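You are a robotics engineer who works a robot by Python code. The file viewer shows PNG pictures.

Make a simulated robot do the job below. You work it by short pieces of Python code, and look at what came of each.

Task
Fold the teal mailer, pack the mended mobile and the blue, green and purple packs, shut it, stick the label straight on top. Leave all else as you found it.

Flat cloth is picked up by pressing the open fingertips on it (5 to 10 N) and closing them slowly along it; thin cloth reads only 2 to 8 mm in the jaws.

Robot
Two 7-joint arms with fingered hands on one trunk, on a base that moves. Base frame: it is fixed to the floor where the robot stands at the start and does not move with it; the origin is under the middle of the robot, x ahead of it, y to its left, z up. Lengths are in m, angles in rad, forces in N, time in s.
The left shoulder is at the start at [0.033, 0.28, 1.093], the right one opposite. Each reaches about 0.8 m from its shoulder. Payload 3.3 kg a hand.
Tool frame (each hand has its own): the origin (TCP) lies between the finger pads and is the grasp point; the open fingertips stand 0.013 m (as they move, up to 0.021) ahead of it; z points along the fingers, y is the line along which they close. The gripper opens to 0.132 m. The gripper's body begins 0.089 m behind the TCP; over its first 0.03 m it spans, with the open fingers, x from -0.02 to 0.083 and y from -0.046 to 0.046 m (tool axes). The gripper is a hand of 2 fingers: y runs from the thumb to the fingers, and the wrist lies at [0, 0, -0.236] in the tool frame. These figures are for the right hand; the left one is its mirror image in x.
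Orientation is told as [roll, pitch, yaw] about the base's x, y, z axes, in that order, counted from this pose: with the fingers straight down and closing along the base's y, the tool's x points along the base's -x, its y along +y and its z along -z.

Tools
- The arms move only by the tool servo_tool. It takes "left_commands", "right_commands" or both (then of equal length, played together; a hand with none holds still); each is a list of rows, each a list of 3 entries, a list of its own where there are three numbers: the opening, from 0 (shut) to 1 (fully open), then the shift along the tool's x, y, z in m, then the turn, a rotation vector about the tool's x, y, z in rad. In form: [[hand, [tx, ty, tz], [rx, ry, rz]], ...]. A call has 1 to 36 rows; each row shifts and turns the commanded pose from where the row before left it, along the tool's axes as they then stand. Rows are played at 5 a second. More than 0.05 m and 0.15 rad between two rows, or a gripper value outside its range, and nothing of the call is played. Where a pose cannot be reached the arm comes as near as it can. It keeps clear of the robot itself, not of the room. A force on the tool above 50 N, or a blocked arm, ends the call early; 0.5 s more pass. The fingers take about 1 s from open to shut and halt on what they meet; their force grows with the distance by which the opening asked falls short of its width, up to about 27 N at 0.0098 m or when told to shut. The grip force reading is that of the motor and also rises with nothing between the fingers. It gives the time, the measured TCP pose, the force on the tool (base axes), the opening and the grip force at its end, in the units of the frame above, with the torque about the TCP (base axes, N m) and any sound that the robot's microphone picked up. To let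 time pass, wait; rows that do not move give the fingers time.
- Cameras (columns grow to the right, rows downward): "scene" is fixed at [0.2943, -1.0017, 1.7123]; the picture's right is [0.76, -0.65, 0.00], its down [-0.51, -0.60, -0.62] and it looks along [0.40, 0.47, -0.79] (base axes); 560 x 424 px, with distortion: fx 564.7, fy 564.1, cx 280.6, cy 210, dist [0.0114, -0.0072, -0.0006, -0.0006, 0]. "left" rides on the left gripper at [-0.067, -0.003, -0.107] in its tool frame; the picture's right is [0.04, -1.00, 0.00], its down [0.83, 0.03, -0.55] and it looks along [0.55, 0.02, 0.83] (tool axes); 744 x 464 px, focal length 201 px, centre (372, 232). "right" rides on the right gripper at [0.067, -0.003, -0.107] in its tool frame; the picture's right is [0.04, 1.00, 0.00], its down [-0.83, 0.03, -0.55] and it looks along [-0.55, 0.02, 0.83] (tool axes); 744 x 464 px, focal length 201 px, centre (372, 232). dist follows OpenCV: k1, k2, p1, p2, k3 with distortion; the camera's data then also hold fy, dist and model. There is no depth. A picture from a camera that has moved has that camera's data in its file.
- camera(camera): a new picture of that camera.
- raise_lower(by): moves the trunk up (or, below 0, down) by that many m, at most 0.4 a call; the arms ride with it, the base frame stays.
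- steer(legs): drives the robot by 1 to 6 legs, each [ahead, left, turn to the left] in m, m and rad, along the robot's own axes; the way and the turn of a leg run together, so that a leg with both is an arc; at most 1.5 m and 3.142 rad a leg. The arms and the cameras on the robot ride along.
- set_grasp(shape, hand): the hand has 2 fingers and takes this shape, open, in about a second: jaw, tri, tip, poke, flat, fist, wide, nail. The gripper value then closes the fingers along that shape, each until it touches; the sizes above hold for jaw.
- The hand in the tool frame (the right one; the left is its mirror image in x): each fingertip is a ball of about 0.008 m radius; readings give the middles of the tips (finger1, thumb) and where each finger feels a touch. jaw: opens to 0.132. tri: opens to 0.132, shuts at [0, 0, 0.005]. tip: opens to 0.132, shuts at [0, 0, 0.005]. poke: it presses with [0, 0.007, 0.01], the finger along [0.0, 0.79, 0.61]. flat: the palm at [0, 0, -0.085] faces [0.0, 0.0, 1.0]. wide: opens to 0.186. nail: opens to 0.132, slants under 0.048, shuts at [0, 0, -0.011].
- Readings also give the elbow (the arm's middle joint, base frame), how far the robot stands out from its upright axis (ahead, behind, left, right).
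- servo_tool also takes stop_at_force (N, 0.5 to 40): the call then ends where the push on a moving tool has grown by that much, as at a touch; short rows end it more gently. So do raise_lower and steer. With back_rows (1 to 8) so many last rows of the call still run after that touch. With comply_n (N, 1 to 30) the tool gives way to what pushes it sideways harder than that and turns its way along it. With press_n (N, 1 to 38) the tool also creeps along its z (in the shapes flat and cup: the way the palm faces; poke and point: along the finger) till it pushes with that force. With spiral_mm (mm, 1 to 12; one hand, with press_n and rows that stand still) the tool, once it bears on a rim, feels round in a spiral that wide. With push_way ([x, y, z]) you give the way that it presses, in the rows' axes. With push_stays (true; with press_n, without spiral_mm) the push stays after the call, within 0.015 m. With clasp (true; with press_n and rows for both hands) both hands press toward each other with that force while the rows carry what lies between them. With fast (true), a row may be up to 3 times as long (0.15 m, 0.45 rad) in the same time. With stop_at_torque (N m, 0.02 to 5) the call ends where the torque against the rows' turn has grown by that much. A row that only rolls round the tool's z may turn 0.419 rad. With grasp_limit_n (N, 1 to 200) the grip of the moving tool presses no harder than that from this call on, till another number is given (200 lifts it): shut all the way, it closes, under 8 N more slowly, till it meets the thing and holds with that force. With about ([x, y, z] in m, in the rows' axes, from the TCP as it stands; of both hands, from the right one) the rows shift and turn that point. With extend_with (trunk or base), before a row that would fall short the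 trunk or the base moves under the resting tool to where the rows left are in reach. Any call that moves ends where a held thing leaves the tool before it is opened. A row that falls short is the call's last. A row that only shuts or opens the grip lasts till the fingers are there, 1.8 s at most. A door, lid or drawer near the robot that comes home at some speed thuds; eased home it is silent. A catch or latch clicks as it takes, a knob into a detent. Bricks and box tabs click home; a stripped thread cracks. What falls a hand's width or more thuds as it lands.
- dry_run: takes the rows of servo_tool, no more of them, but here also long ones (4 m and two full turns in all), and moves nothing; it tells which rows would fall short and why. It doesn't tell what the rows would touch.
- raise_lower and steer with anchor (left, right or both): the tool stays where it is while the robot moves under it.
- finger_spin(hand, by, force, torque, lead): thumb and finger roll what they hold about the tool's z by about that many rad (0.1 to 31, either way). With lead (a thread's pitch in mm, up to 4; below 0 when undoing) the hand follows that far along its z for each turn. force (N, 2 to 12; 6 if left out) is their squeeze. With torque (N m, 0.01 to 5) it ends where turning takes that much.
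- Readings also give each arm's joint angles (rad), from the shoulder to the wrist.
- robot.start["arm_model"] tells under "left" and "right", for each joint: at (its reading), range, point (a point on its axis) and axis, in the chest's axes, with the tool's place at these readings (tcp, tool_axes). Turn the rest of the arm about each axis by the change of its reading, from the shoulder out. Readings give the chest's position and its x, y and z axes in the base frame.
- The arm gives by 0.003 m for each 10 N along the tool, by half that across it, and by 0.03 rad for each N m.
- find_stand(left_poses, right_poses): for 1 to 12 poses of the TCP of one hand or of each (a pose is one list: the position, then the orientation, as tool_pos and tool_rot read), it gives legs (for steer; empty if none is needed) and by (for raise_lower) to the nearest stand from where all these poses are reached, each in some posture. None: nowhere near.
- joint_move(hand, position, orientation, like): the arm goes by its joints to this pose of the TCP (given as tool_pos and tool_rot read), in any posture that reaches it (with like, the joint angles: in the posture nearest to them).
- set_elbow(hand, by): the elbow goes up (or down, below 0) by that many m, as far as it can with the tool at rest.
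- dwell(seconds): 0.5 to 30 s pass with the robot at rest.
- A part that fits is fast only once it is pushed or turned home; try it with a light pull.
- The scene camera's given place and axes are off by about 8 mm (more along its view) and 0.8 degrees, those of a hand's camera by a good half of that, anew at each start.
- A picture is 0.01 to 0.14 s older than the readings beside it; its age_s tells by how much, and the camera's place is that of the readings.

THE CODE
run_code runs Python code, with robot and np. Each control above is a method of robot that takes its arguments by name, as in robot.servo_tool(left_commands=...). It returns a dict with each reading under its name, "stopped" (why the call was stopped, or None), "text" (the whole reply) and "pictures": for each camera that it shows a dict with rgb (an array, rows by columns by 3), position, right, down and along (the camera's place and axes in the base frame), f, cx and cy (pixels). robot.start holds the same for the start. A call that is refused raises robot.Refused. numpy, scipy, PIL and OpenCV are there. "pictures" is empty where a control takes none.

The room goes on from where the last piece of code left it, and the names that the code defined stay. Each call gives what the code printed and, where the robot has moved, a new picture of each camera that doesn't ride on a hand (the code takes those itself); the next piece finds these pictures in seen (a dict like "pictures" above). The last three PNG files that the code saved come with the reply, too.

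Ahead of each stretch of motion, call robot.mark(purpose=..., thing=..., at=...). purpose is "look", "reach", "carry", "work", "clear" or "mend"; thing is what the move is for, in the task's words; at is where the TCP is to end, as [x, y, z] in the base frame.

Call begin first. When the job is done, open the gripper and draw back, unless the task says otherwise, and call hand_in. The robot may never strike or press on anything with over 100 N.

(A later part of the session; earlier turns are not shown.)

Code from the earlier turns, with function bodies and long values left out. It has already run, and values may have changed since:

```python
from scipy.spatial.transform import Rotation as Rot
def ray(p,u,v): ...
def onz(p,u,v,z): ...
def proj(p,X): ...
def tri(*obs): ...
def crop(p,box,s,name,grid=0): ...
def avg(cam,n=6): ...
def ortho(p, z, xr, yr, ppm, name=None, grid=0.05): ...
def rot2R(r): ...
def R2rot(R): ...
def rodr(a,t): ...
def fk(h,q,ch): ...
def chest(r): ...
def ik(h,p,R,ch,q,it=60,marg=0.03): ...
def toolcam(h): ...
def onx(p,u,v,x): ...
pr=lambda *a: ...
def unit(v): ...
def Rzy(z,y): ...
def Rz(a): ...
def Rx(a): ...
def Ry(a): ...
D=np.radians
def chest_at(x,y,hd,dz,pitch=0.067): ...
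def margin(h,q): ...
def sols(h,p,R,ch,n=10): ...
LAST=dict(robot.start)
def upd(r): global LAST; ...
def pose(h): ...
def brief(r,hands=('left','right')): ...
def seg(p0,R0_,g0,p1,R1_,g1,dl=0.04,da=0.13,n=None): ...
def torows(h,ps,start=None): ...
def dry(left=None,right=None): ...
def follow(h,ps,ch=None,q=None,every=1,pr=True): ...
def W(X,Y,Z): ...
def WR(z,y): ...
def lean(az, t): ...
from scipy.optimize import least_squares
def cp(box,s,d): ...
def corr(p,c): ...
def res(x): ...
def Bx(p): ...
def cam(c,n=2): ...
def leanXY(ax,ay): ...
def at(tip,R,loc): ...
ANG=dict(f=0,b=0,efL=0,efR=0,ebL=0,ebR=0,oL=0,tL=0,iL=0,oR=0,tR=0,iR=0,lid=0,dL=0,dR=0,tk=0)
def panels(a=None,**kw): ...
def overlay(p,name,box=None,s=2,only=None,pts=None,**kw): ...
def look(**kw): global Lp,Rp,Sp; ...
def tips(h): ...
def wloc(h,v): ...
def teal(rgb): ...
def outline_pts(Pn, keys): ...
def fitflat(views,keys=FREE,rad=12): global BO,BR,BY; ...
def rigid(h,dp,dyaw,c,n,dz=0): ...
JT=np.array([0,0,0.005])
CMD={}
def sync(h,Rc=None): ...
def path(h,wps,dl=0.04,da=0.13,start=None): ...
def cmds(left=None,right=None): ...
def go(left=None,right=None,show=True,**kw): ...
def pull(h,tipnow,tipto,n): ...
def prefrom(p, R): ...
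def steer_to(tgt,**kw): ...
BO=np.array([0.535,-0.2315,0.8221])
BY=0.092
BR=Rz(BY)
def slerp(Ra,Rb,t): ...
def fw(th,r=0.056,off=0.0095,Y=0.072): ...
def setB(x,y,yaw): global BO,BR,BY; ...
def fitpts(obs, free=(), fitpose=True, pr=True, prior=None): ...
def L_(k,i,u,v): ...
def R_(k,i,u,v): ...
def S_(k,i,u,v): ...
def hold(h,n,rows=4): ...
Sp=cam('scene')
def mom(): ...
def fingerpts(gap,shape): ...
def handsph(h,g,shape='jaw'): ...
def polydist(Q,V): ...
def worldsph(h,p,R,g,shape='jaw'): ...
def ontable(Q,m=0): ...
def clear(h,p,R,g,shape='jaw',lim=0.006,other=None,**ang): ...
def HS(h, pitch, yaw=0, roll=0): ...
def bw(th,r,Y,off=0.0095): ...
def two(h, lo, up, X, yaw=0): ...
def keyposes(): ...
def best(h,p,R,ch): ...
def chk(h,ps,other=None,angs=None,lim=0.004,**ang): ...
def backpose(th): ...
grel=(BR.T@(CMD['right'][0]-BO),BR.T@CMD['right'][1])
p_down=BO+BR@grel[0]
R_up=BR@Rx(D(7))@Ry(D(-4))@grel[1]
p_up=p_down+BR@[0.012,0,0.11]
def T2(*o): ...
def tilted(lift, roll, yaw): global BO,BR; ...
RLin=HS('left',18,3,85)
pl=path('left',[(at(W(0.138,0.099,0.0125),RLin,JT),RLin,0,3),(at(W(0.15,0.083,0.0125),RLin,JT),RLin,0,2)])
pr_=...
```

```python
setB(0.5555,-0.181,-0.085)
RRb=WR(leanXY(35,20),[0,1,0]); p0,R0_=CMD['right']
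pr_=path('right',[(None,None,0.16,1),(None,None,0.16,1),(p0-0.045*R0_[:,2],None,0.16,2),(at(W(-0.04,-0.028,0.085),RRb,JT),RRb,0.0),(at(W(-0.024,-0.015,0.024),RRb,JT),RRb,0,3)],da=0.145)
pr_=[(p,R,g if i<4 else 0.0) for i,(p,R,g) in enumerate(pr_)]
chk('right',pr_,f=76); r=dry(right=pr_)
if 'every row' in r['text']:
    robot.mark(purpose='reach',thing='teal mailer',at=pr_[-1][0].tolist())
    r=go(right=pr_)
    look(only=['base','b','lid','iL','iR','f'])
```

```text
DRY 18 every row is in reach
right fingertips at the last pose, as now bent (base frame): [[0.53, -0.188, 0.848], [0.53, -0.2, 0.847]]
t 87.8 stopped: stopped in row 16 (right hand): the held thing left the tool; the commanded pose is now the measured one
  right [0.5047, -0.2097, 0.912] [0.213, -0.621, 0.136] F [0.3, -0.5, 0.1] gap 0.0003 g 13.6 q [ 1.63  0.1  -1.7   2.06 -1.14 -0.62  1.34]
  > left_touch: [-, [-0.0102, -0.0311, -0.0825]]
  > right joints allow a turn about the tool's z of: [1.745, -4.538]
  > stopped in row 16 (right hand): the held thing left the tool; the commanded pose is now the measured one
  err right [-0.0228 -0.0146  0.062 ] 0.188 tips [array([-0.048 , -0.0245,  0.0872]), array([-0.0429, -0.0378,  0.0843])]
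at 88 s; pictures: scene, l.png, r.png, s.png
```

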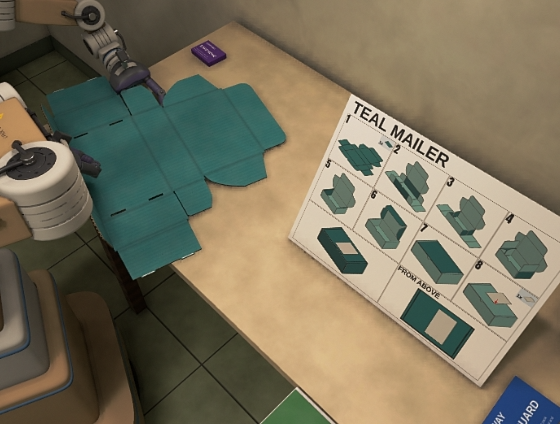

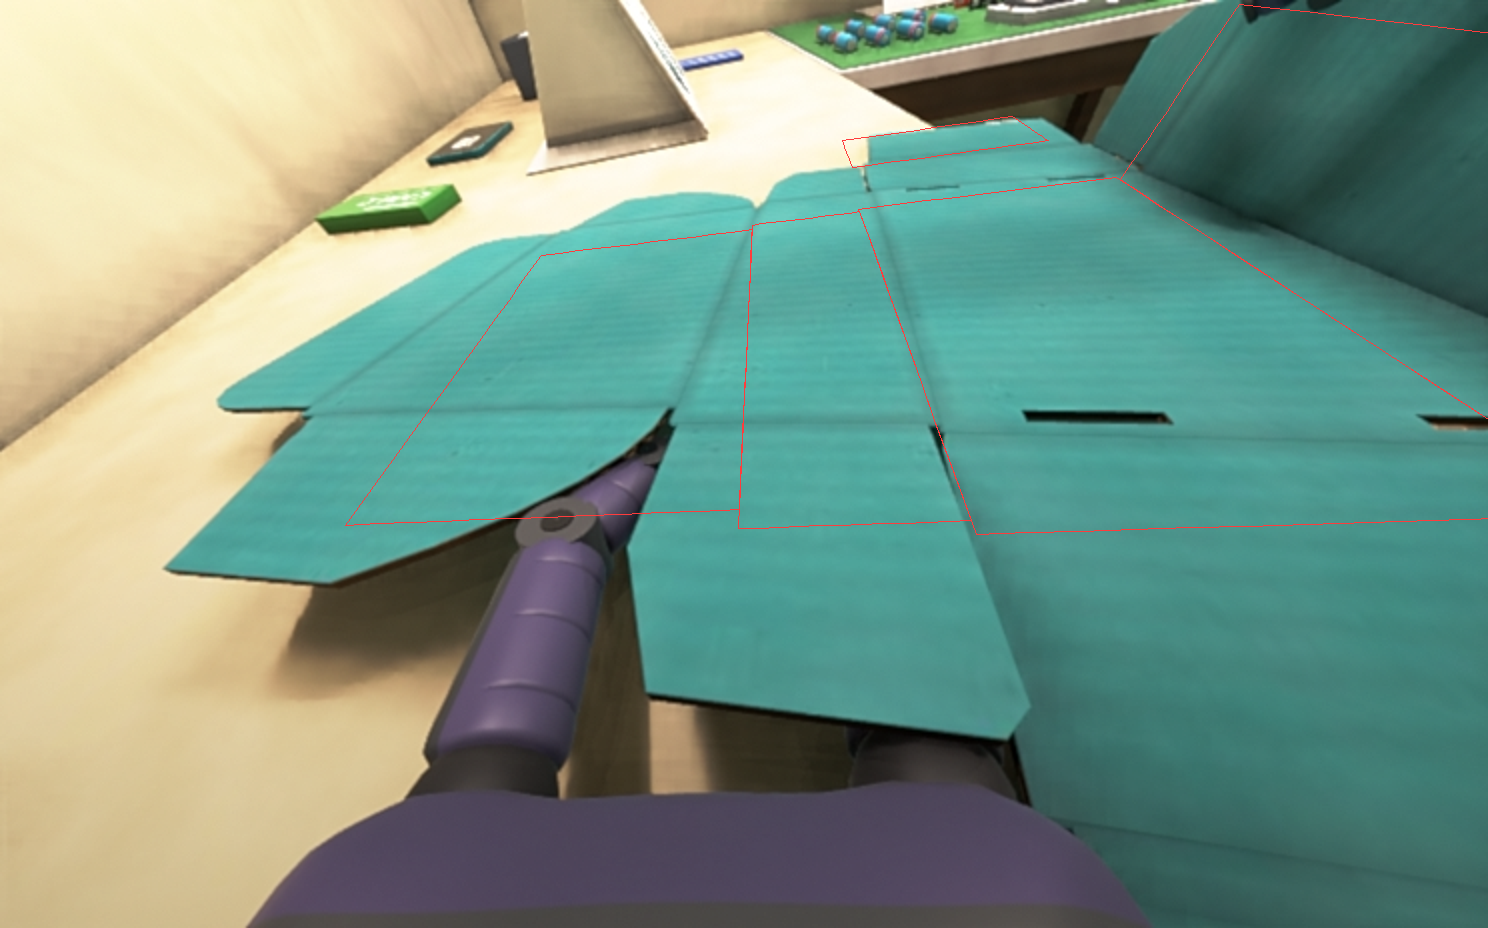

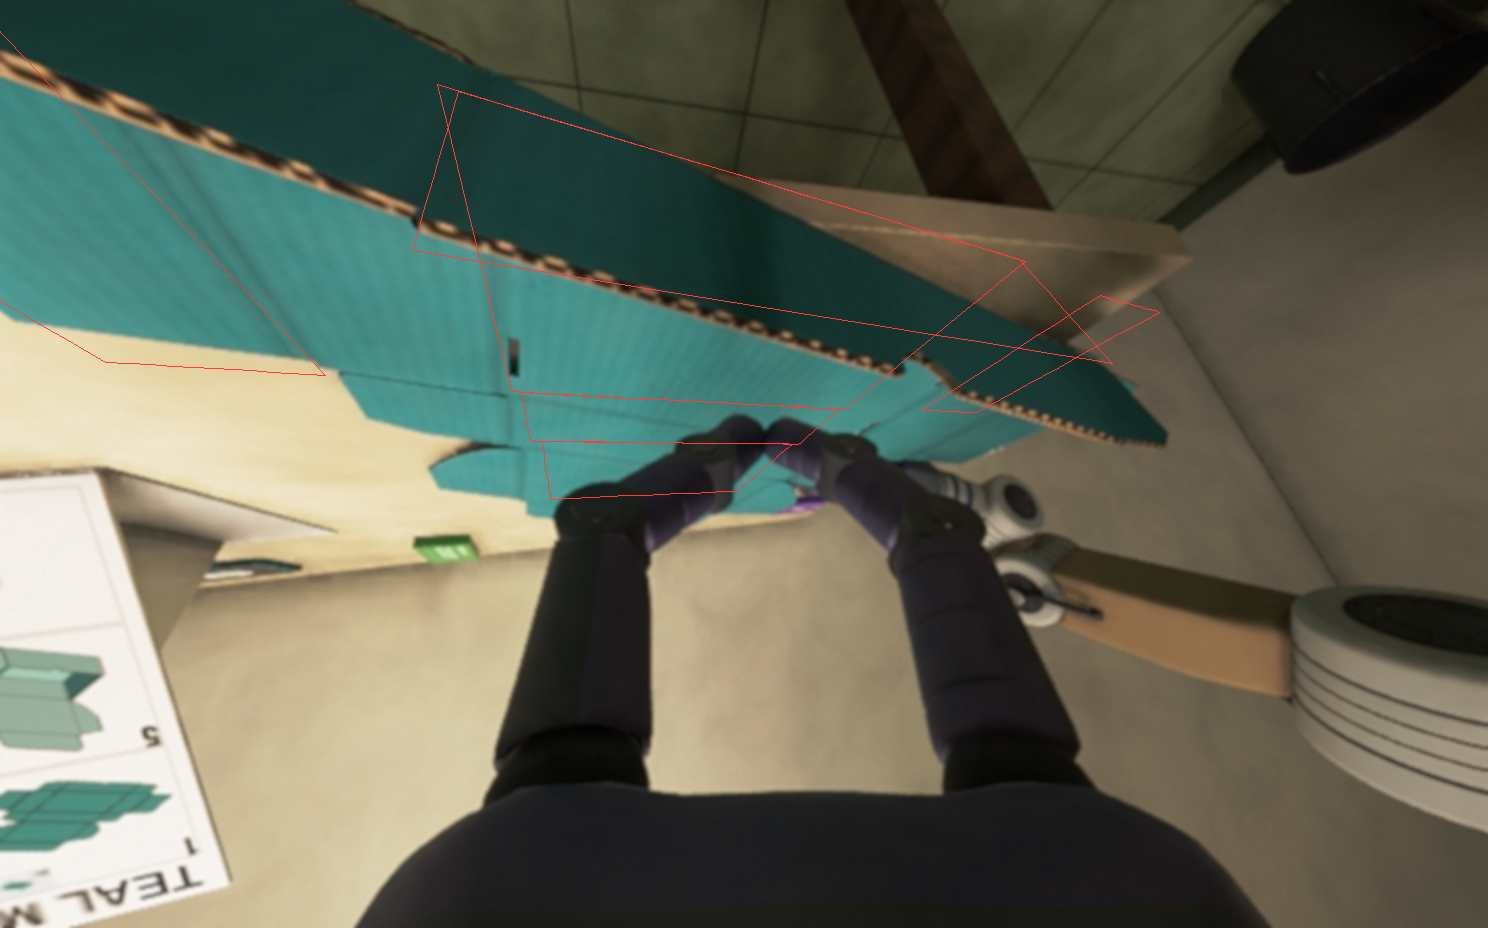

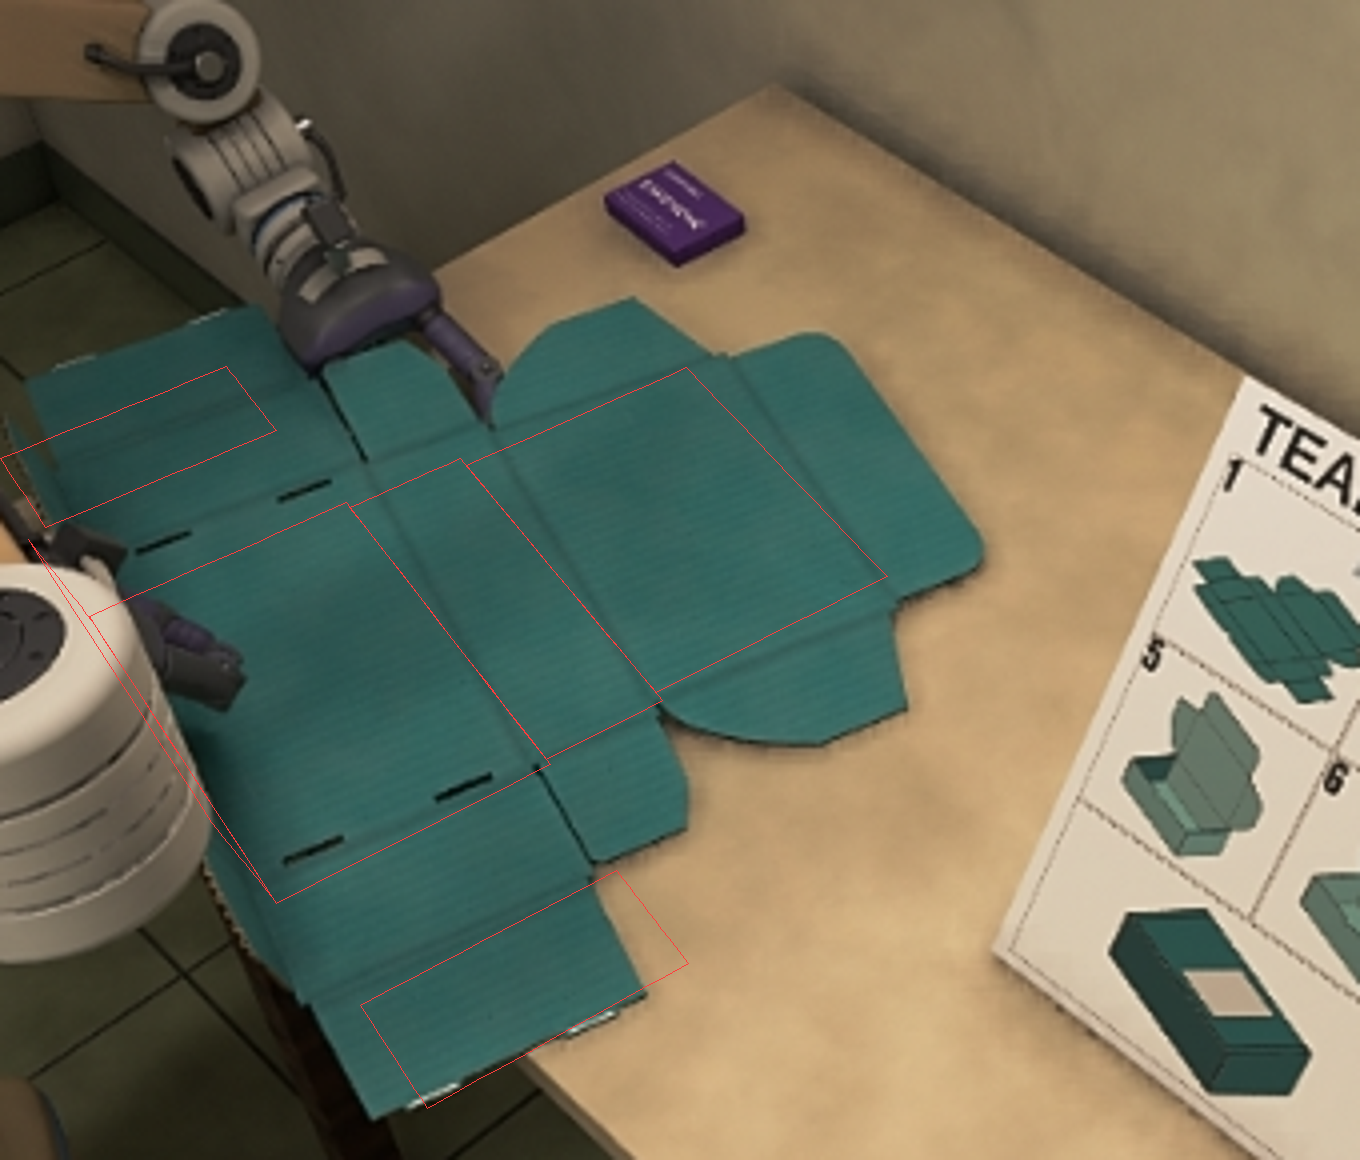

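```python
def fit6(obs,free=()):
    def f(x):
        Pn=panels(**dict(zip(free,x[6:]))); R=Rot.from_euler('xyz',x[3:6]).as_matrix(); r=[]
        for p,k,i,u,v in obs:
            Wd=x[:3]+Pn[k]@R.T
            if isinstance(i,tuple):
                o,d=ray(p,u,v); n=unit(np.cross(Wd[i[0]]-o,Wd[i[1]]-o)); r.append([n@d*p['f']])
            else: r.append(proj(p,Wd.mean(0) if i=='c' else Wd[i])[0]-[u,v])
        return np.concatenate(r)
    s=least_squares(f,np.r_[BO,0,0,BY,[ANG[k] for k in free]],x_scale=np.r_[[.01]*3,[.05]*3,[5]*len(free)],loss='soft_l1')
    print(s.x.round(4),s.fun.round(1)); return s.x
x=fit6([S_('sL-1','c',163,542),S_('sL1','c',304,491),S_('sR-1','c',313,850),S_('sR1','c',463,787),L_('sL1','c',1097,416),L_('sR1','c',932,188),L_('sR-1','c',1076,177),R_('sR1','c',514,357),R_('f',3,416,215),L_('b',2,672,424),S_('b',2,492,426)],free=['f','b'])
```

```text
[ 0.5596 -0.181   0.8417  0.1147 -0.018  -0.1934 77.6349 -2.9247] [ 1.1 -0.8  1.2 -0.9  0.8 -0.1  0.8  0.1  0.   0.3  1.6  0.5  2.1  1.1 -1.1  1.3 -0.2  0.   0.1  0.2 -1.  -1. ]
at 88 s; pictures: none, as the robot has not moved
```

```python
setB(0.5596,-0.1805,-0.193); ANG['f']=78; print(tips('left'))
RRb=WR(leanXY(35,20),[0,1,0])
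pr_=path('right',[(at(W(-0.03,-0.02,0.06),RRb,JT),RRb,0,2),(at(W(-0.024,-0.015,0.030),RRb,JT),RRb,0,2),(at(W(-0.024,-0.015,0.012),RRb,JT),RRb,0,4)])
pl=path('left',[(None,None,0,5),(CMD['left'][0]+BR@[0.001,-0.005,0.001],None,0,3)])
chk('right',pr_); r=dry(right=pr_,left=pl)
if 'every row' in r['text']:
    robot.mark(purpose='work',thing='teal mailer',at=pr_[-1][0].tolist())
    r=go(right=pr_,left=pl); hold('right',28,6)
    look(b=20)
```

```text
[array([0.1364, 0.1027, 0.0129]), array([0.1262, 0.1027, 0.0125])]
   right 8 base:Ttip2
DRY 9 every row is in reach
left fingertips at the last pose, as now bent (base frame): [[0.714, -0.108, 0.836], [0.704, -0.107, 0.835]]
right fingertips at the last pose, as now bent (base frame): [[0.533, -0.184, 0.836], [0.533, -0.197, 0.833]]
t 90.1 stopped: None
  left [0.7085, -0.1022, 0.8355] [0.27, -1.249, -1.863] F [1.0, 0.6, 0.0] gap 0.0 g 27.2 q [ 1.06  0.45 -1.21  0.39 -0.99  0.99  1.65]
  right [0.5313, -0.1912, 0.8419] [0.292, -0.612, -0.199] F [-1.6, -3.9, 13.8] gap 0.0003 g 26.7 q [ 1.46 -0.08 -1.85  1.77 -1.06 -0.81  1.51]
  > left_touch: [-, [-0.0078, -0.0387, -0.0384]]
  > left joints allow a turn about the tool's z of: [6.283, -1.396]
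  > right joints allow a turn about the tool's z of: [4.189, -1.745]
  err left [-0.0015  0.0007 -0.0016] 0.012 tips [array([0.1368, 0.0999, 0.0122]), array([0.1277, 0.1005, 0.012 ])]
  err right [0.0011 0.0003 0.0039] 0.005 tips [array([-0.0244, -0.0099,  0.0177]), array([-0.0236, -0.0178,  0.016 ])]
t 91.5 stopped: None
  right [0.5318, -0.1924, 0.8399] [0.292, -0.617, -0.202] F [-3.5, -6.2, 29.3] gap 0.0003 g 26.6 q [ 1.46 -0.08 -1.85  1.77 -1.04 -0.83  1.49]
  > left_mean force: [2.47, 1.52, -4.66]
  > left_touch: [-, [-0.008, -0.0182, -0.0139]]
  > right_mean force: [-2.93, -5.31, 23.53]
  > right joints allow a turn about the tool's z of: [4.189, -1.571]
[array([-0.0232, -0.0086,  0.0154]), array([-0.0238, -0.0187,  0.016 ])]
at 92 s; pictures: scene, l.png, r.png, s.png
```

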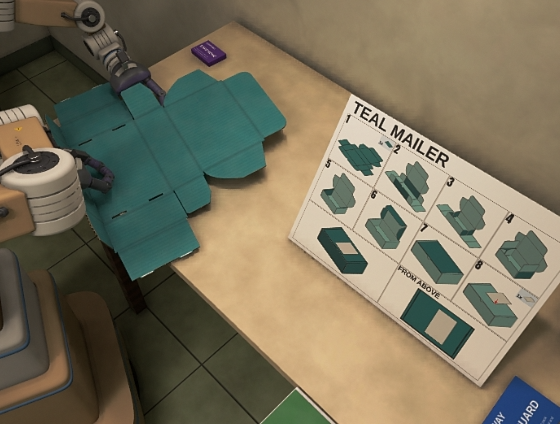

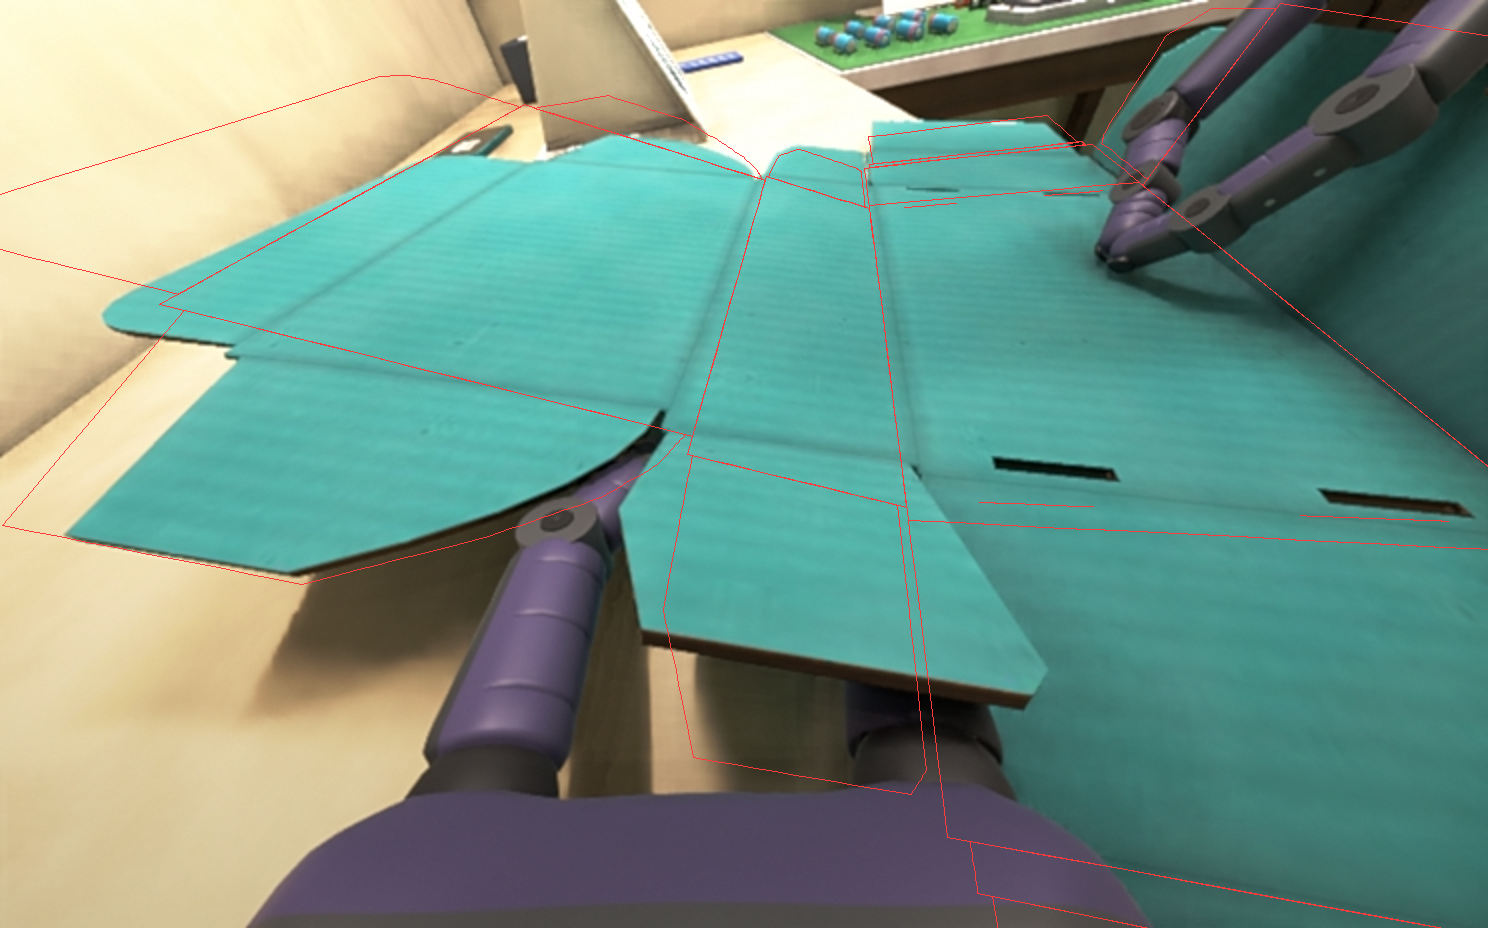

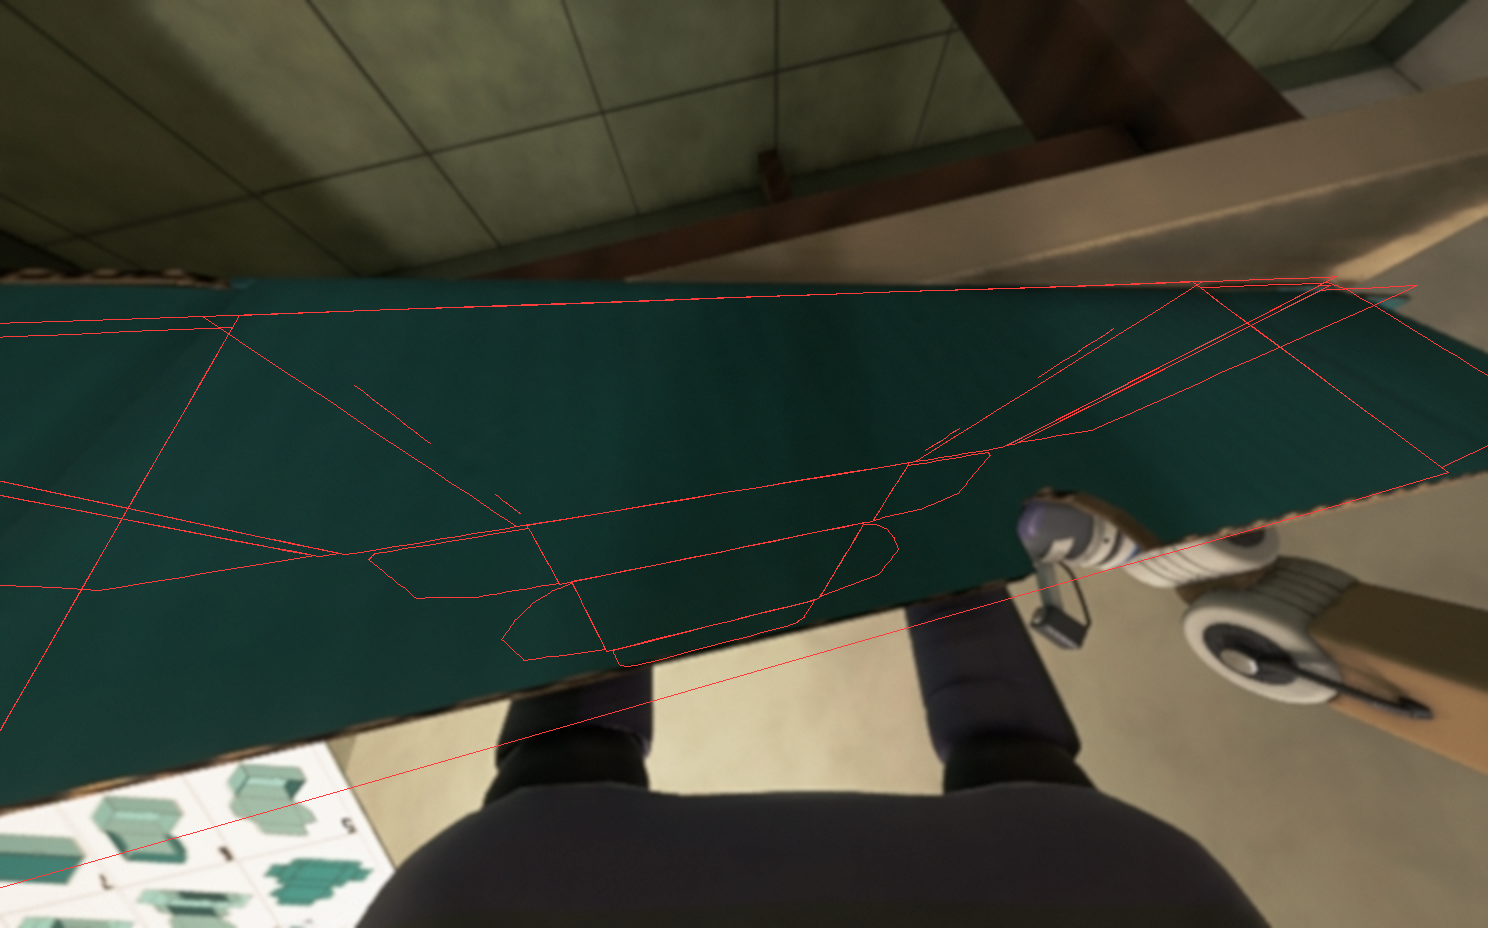

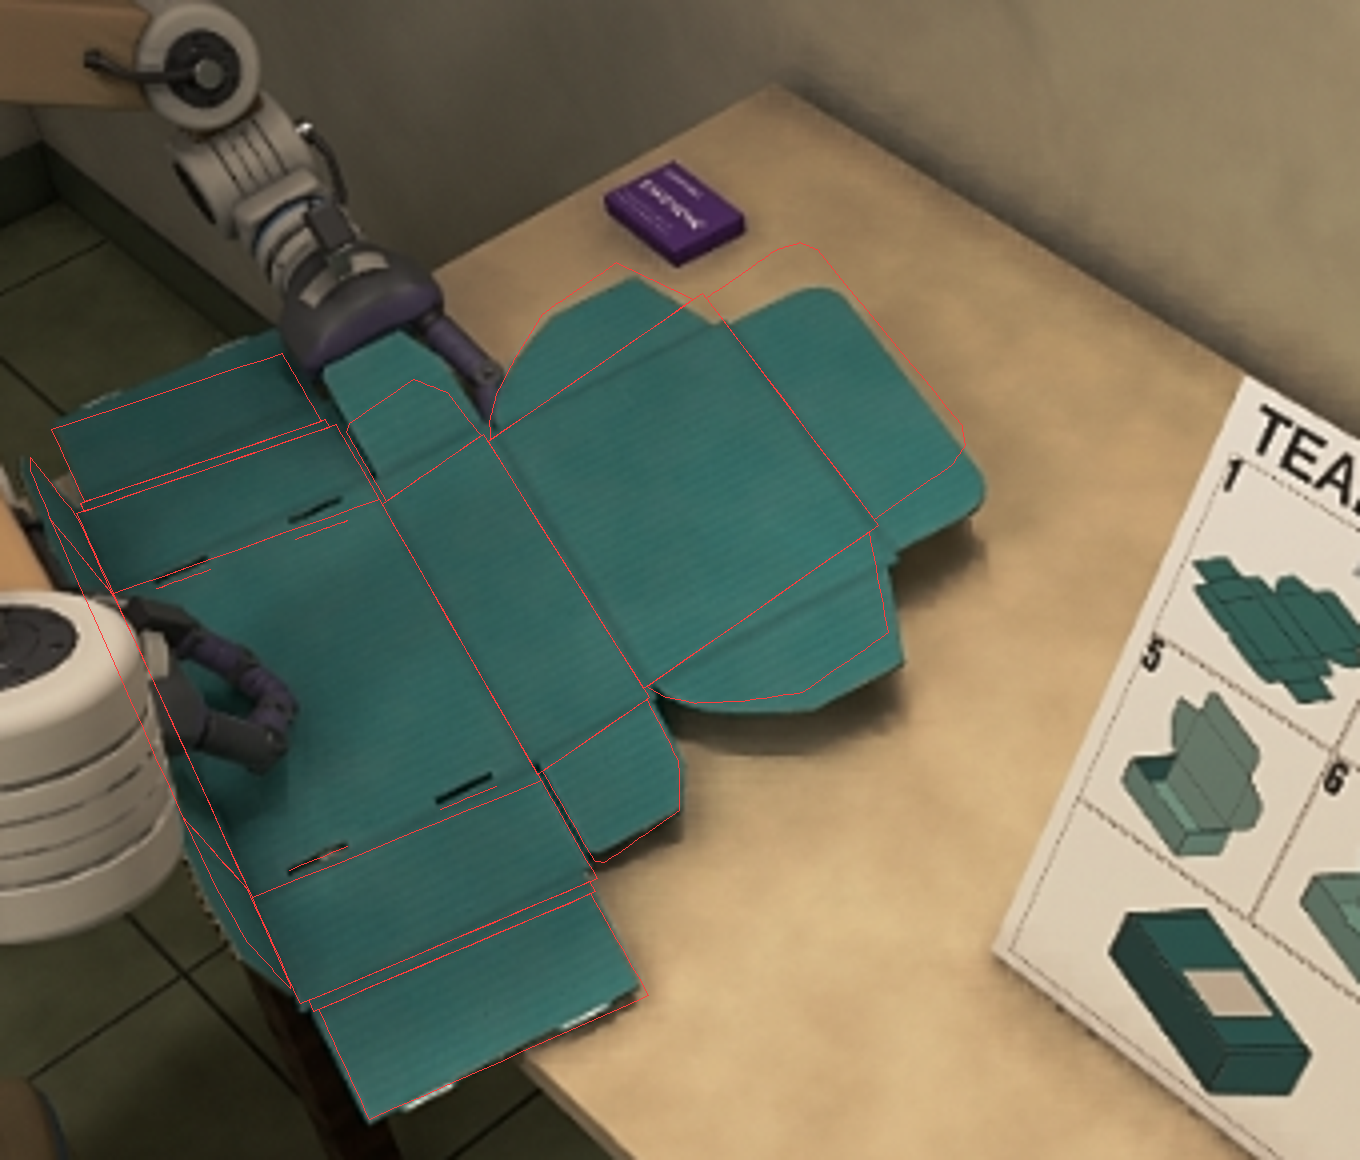

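```python
x=fit6([S_('sL-1','c',181,570),S_('sL1','c',314,510),S_('sR-1','c',318,858),S_('sR1','c',463,788),L_('sL1','c',1056,468),L_('sL-1','c',1396,502),L_('sR1','c',932,189),L_('sR-1','c',1072,194),L_('b',2,660,432),S_('b',2,492,428),L_('lid',2,227,355),S_('lid',2,720,319),S_('lid',3,898,556),L_('ebL',3,642,630),S_('ebL',3,399,331)],free=['b','lid','ebL'])
```

```text
[ 0.5599 -0.1814  0.8299  0.0342 -0.111  -0.2027  2.508   0.4338 27.5702] [ 0.3 -0.1  0.9 -0.1  0.3  0.3  0.6  0.3  0.   0.3 -0.1 -0.2  1.   0.1  0.4 -0.2  4.7 -0.2 -0.6 -0.8 -0.7  0.4  1.5  0.   0.6  1.2 -0.1 -0.   0.9 -0.2]
at 92 s; pictures: none, as the robot has not moved
```

```python
setB(0.5595,-0.1815,-0.203)
pl=path('left',[(CMD['left'][0]+BR@[0.018,-0.004,0.001],None,0,3)]); r=dry(left=pl)
if 'every row' in r['text']:
    r=go(left=pl); print(r['right_force'])
    hold('right',36,7); print(LAST['left_force'],LAST.get('left_touch'),LAST['left_torque'])
    look(b=15)
```

```text
DRY 3 every row is in reach
left fingertips at the last pose, as now bent (base frame): [[0.731, -0.117, 0.837], [0.722, -0.115, 0.836]]
t 92.6 stopped: None
  left [0.7236, -0.1085, 0.8386] [0.273, -1.251, -1.865] F [-1.2, 3.6, -6.0] gap 0.0 g 27.0 q [ 1.1   0.41 -1.41  0.34 -0.75  1.13  1.87]
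  > left_touch: [[-0.0075, 0.0327, -0.0329], [-0.0076, -0.0185, -0.0131]]
  > left joints allow a turn about the tool's z of: [6.109, -1.047]
  err left [-0.0032  0.002   0.0005] 0.012 tips [array([0.1517, 0.0992, 0.0153]), array([0.1427, 0.0997, 0.0151])]
[-1.1, -6.6, 27.1]
t 94.1 stopped: None
  right [0.5328, -0.1935, 0.8386] [0.296, -0.624, -0.202] F [-2.2, -7.3, 35.3] gap 0.0003 g 26.7 q [ 1.45 -0.07 -1.86  1.77 -1.02 -0.83  1.48]
  > left_mean force: [-0.56, 3.87, -6.91]
  > left_touch: [-, [-0.0075, -0.0203, -0.0146]]
  > right_mean force: [-2.55, -7.92, 34.07]
  > right_touch: [-, [0.0024, 0.001, 0.0077]]
  > right joints allow a turn about the tool's z of: [4.189, -1.571]
[array([-0.0232, -0.0082,  0.0143]), array([-0.022 , -0.0167,  0.0153])]
[-0.2, 5.1, -7.2] [None, [-0.0075, -0.0203, -0.0146]] [-0.17, -0.22, -0.09]
at 94 s; pictures: scene, l.png, r.png, s.png
```

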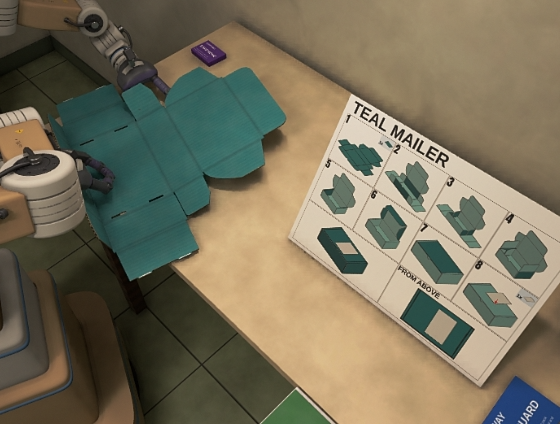

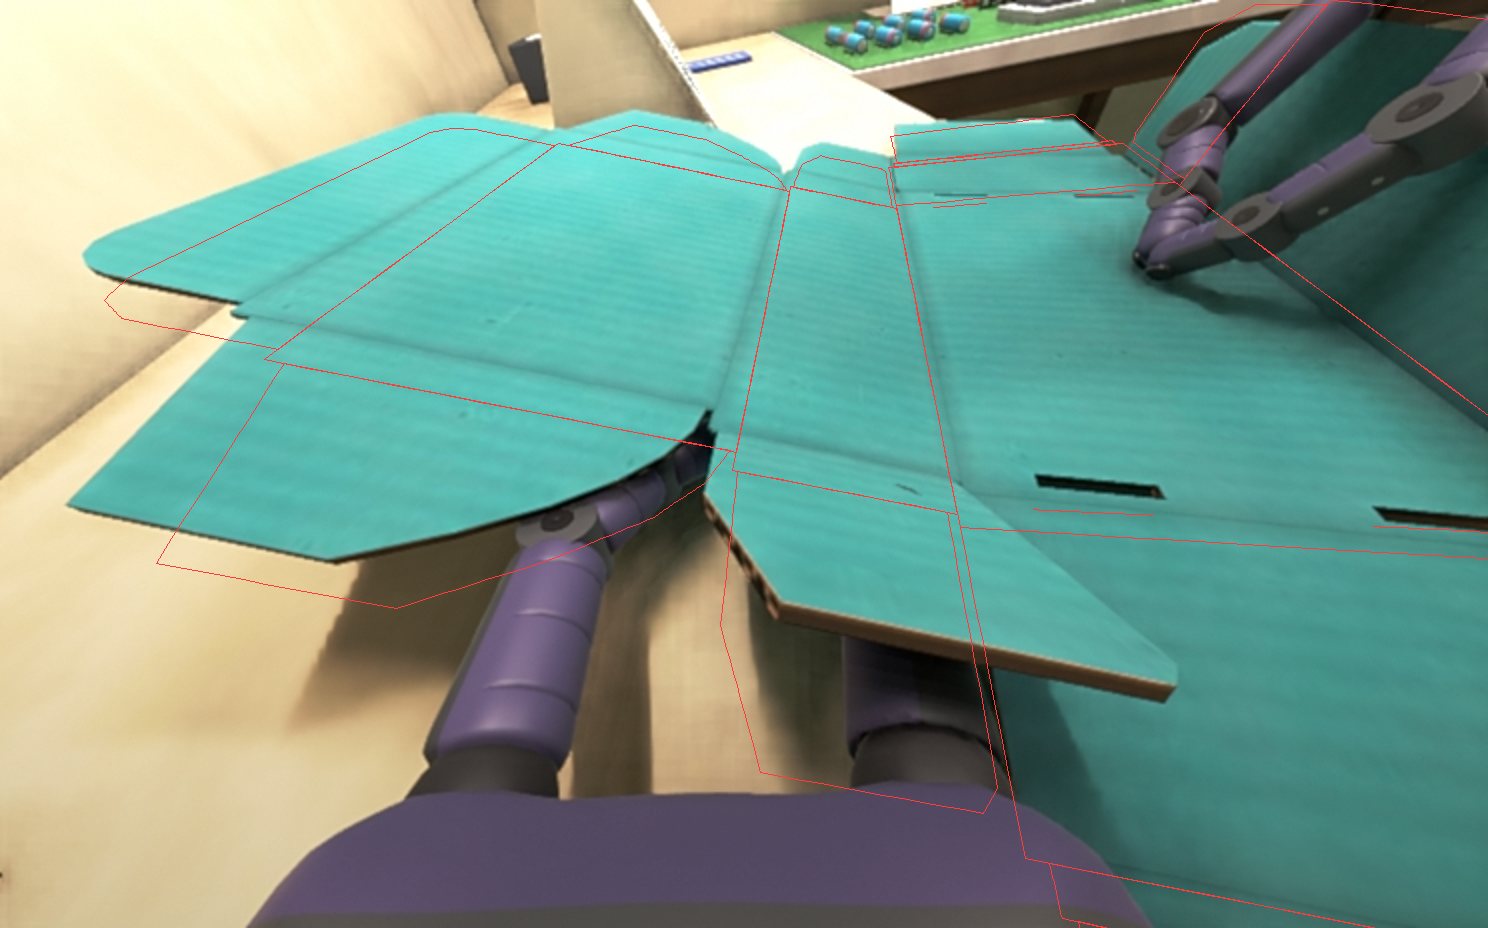

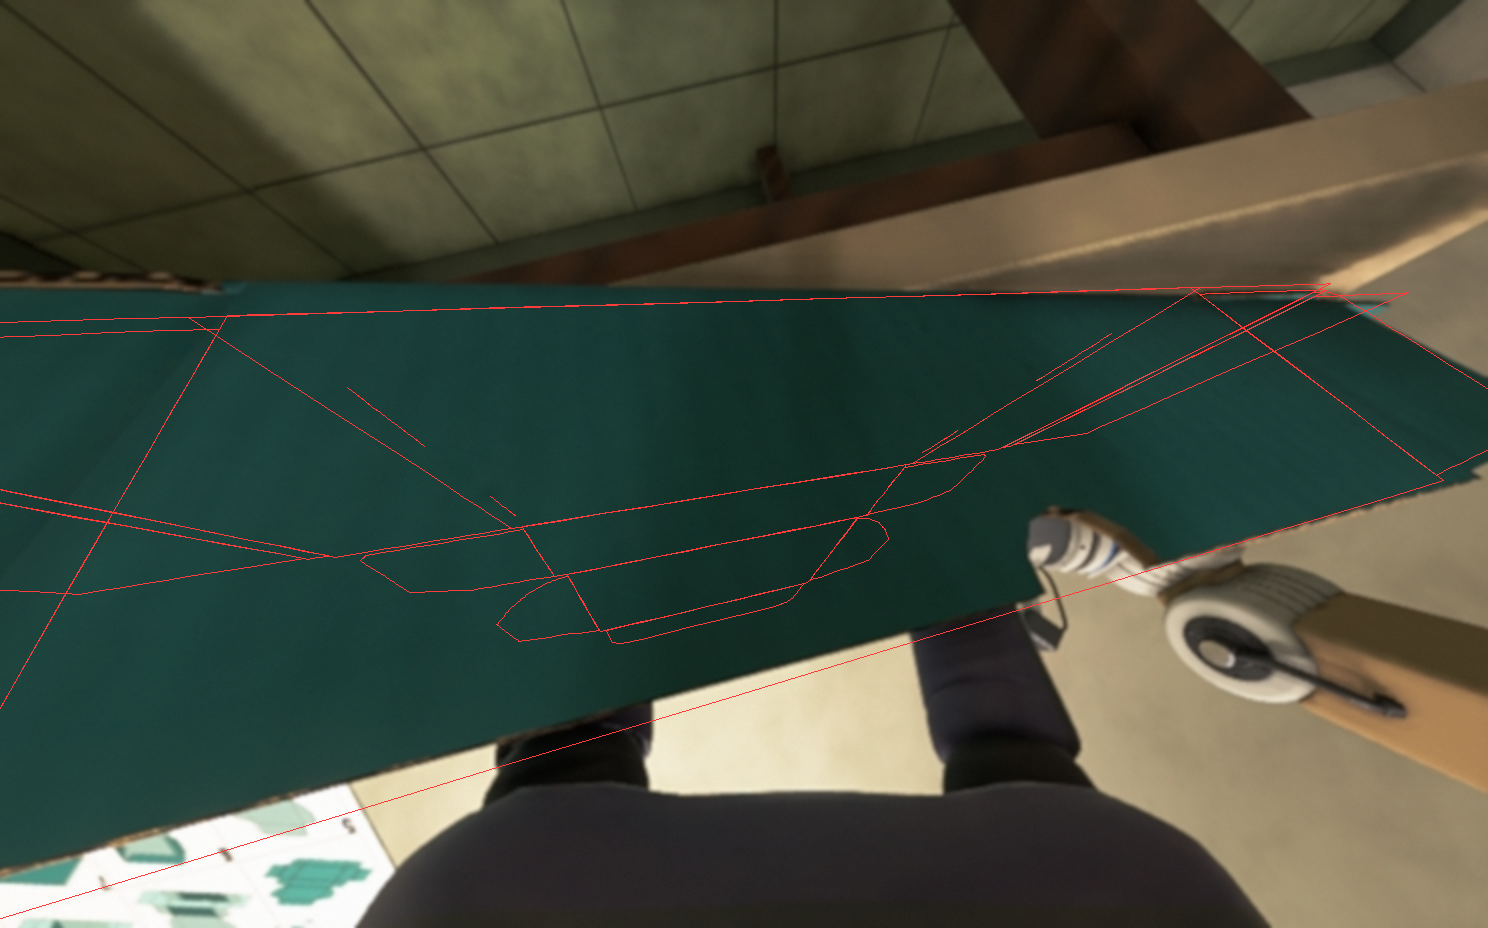

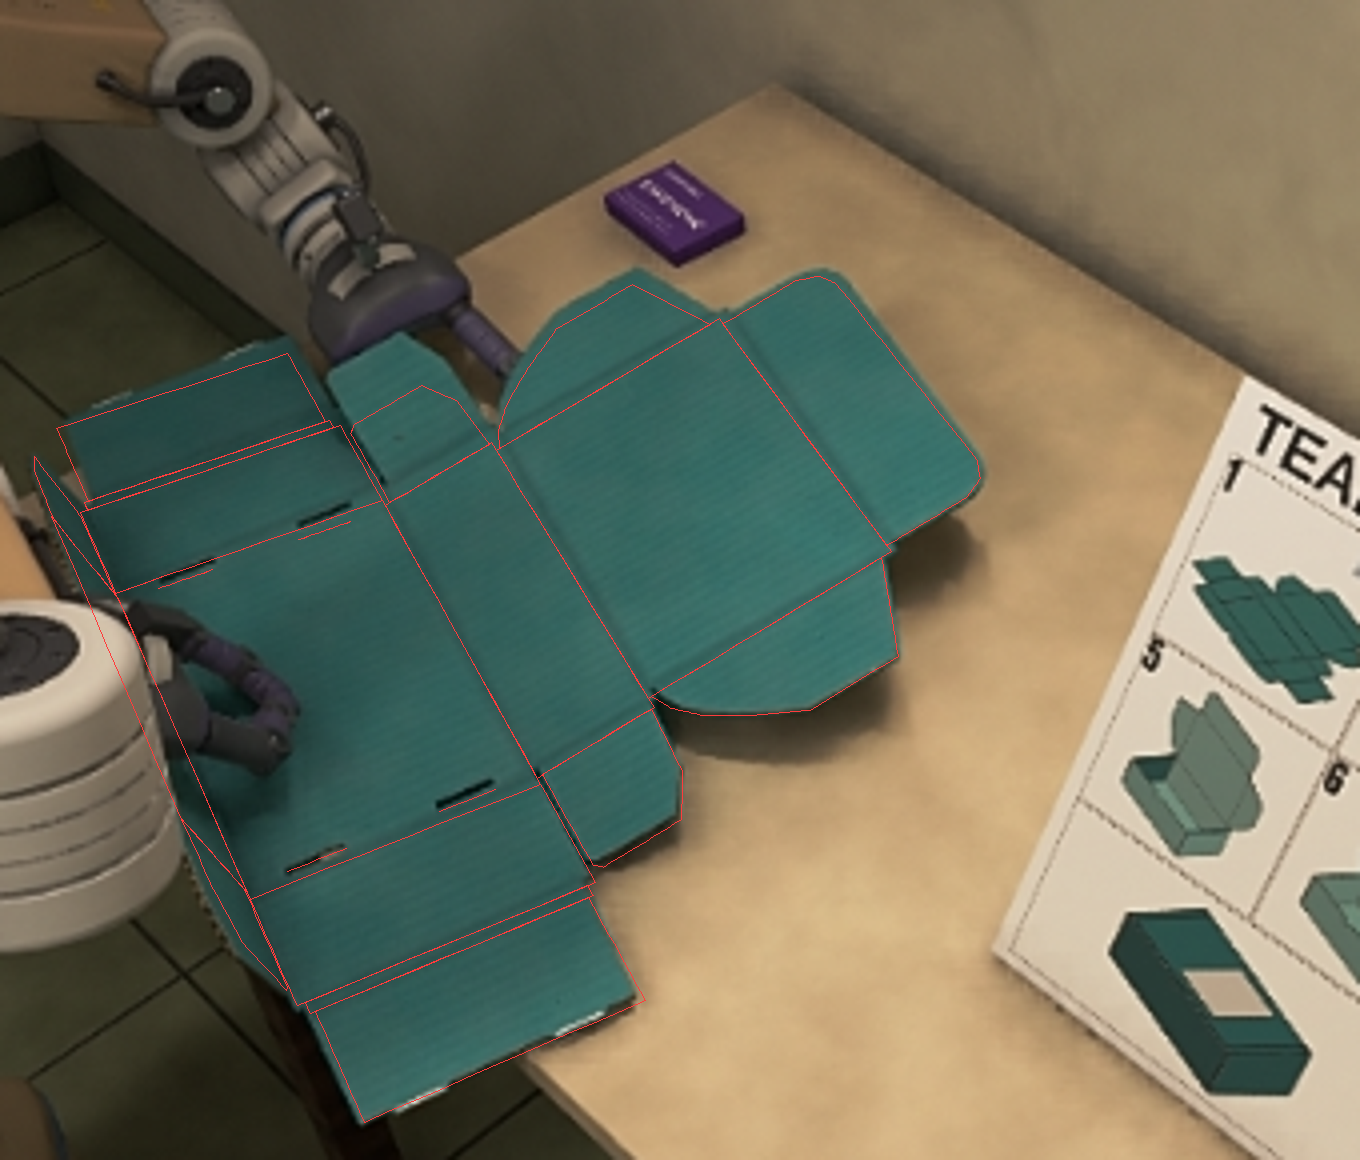

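```python
Rr=HS('left',21,9,58)
pl=path('left',[(at(bw(21,0.072,0.096,0.011),Rr,JT),Rr,0,5),(None,None,0,2)]); print(Bx(pl[-1][0])); r=dry(left=pl)
if 'every row' in r['text']:
    r=go(left=pl); print(r['right_force'],tips('right'))
    look(b=28)
```

```text
[0.1454 0.1006 0.0173]
DRY 7 every row is in reach
left fingertips at the last pose, as now bent (base frame): [[0.725, -0.12, 0.84], [0.718, -0.116, 0.836]]
t 95.6 stopped: None
  left [0.721, -0.1109, 0.8403] [0.953, -0.925, -2.685] F [3.9, 4.2, -3.5] gap 0.0 g 26.6 q [ 1.13  0.47 -1.49  0.49 -0.65  1.08  1.54]
  > left_mean force: [2.59, 3.98, -3.85]
  > left_touch: [[-0.0077, 0.0359, -0.0467], [-0.0079, -0.0158, -0.0154]]
  > right_mean force: [-0.71, -8.53, 35.07]
  > right_touch: [-, [0.0036, 0.0019, 0.0077]]
  > left joints allow a turn about the tool's z of: [5.76, -1.571]
  err left [-0.0012  0.0014  0.0009] 0.017 tips [array([0.1486, 0.0953, 0.0185]), array([0.1407, 0.0978, 0.0148])]
[-0.6, -8.8, 36.6] [array([-0.0243, -0.0082,  0.0099]), array([-0.023 , -0.0167,  0.0109])]
at 96 s; pictures: scene, l.png, r.png, s.png
```

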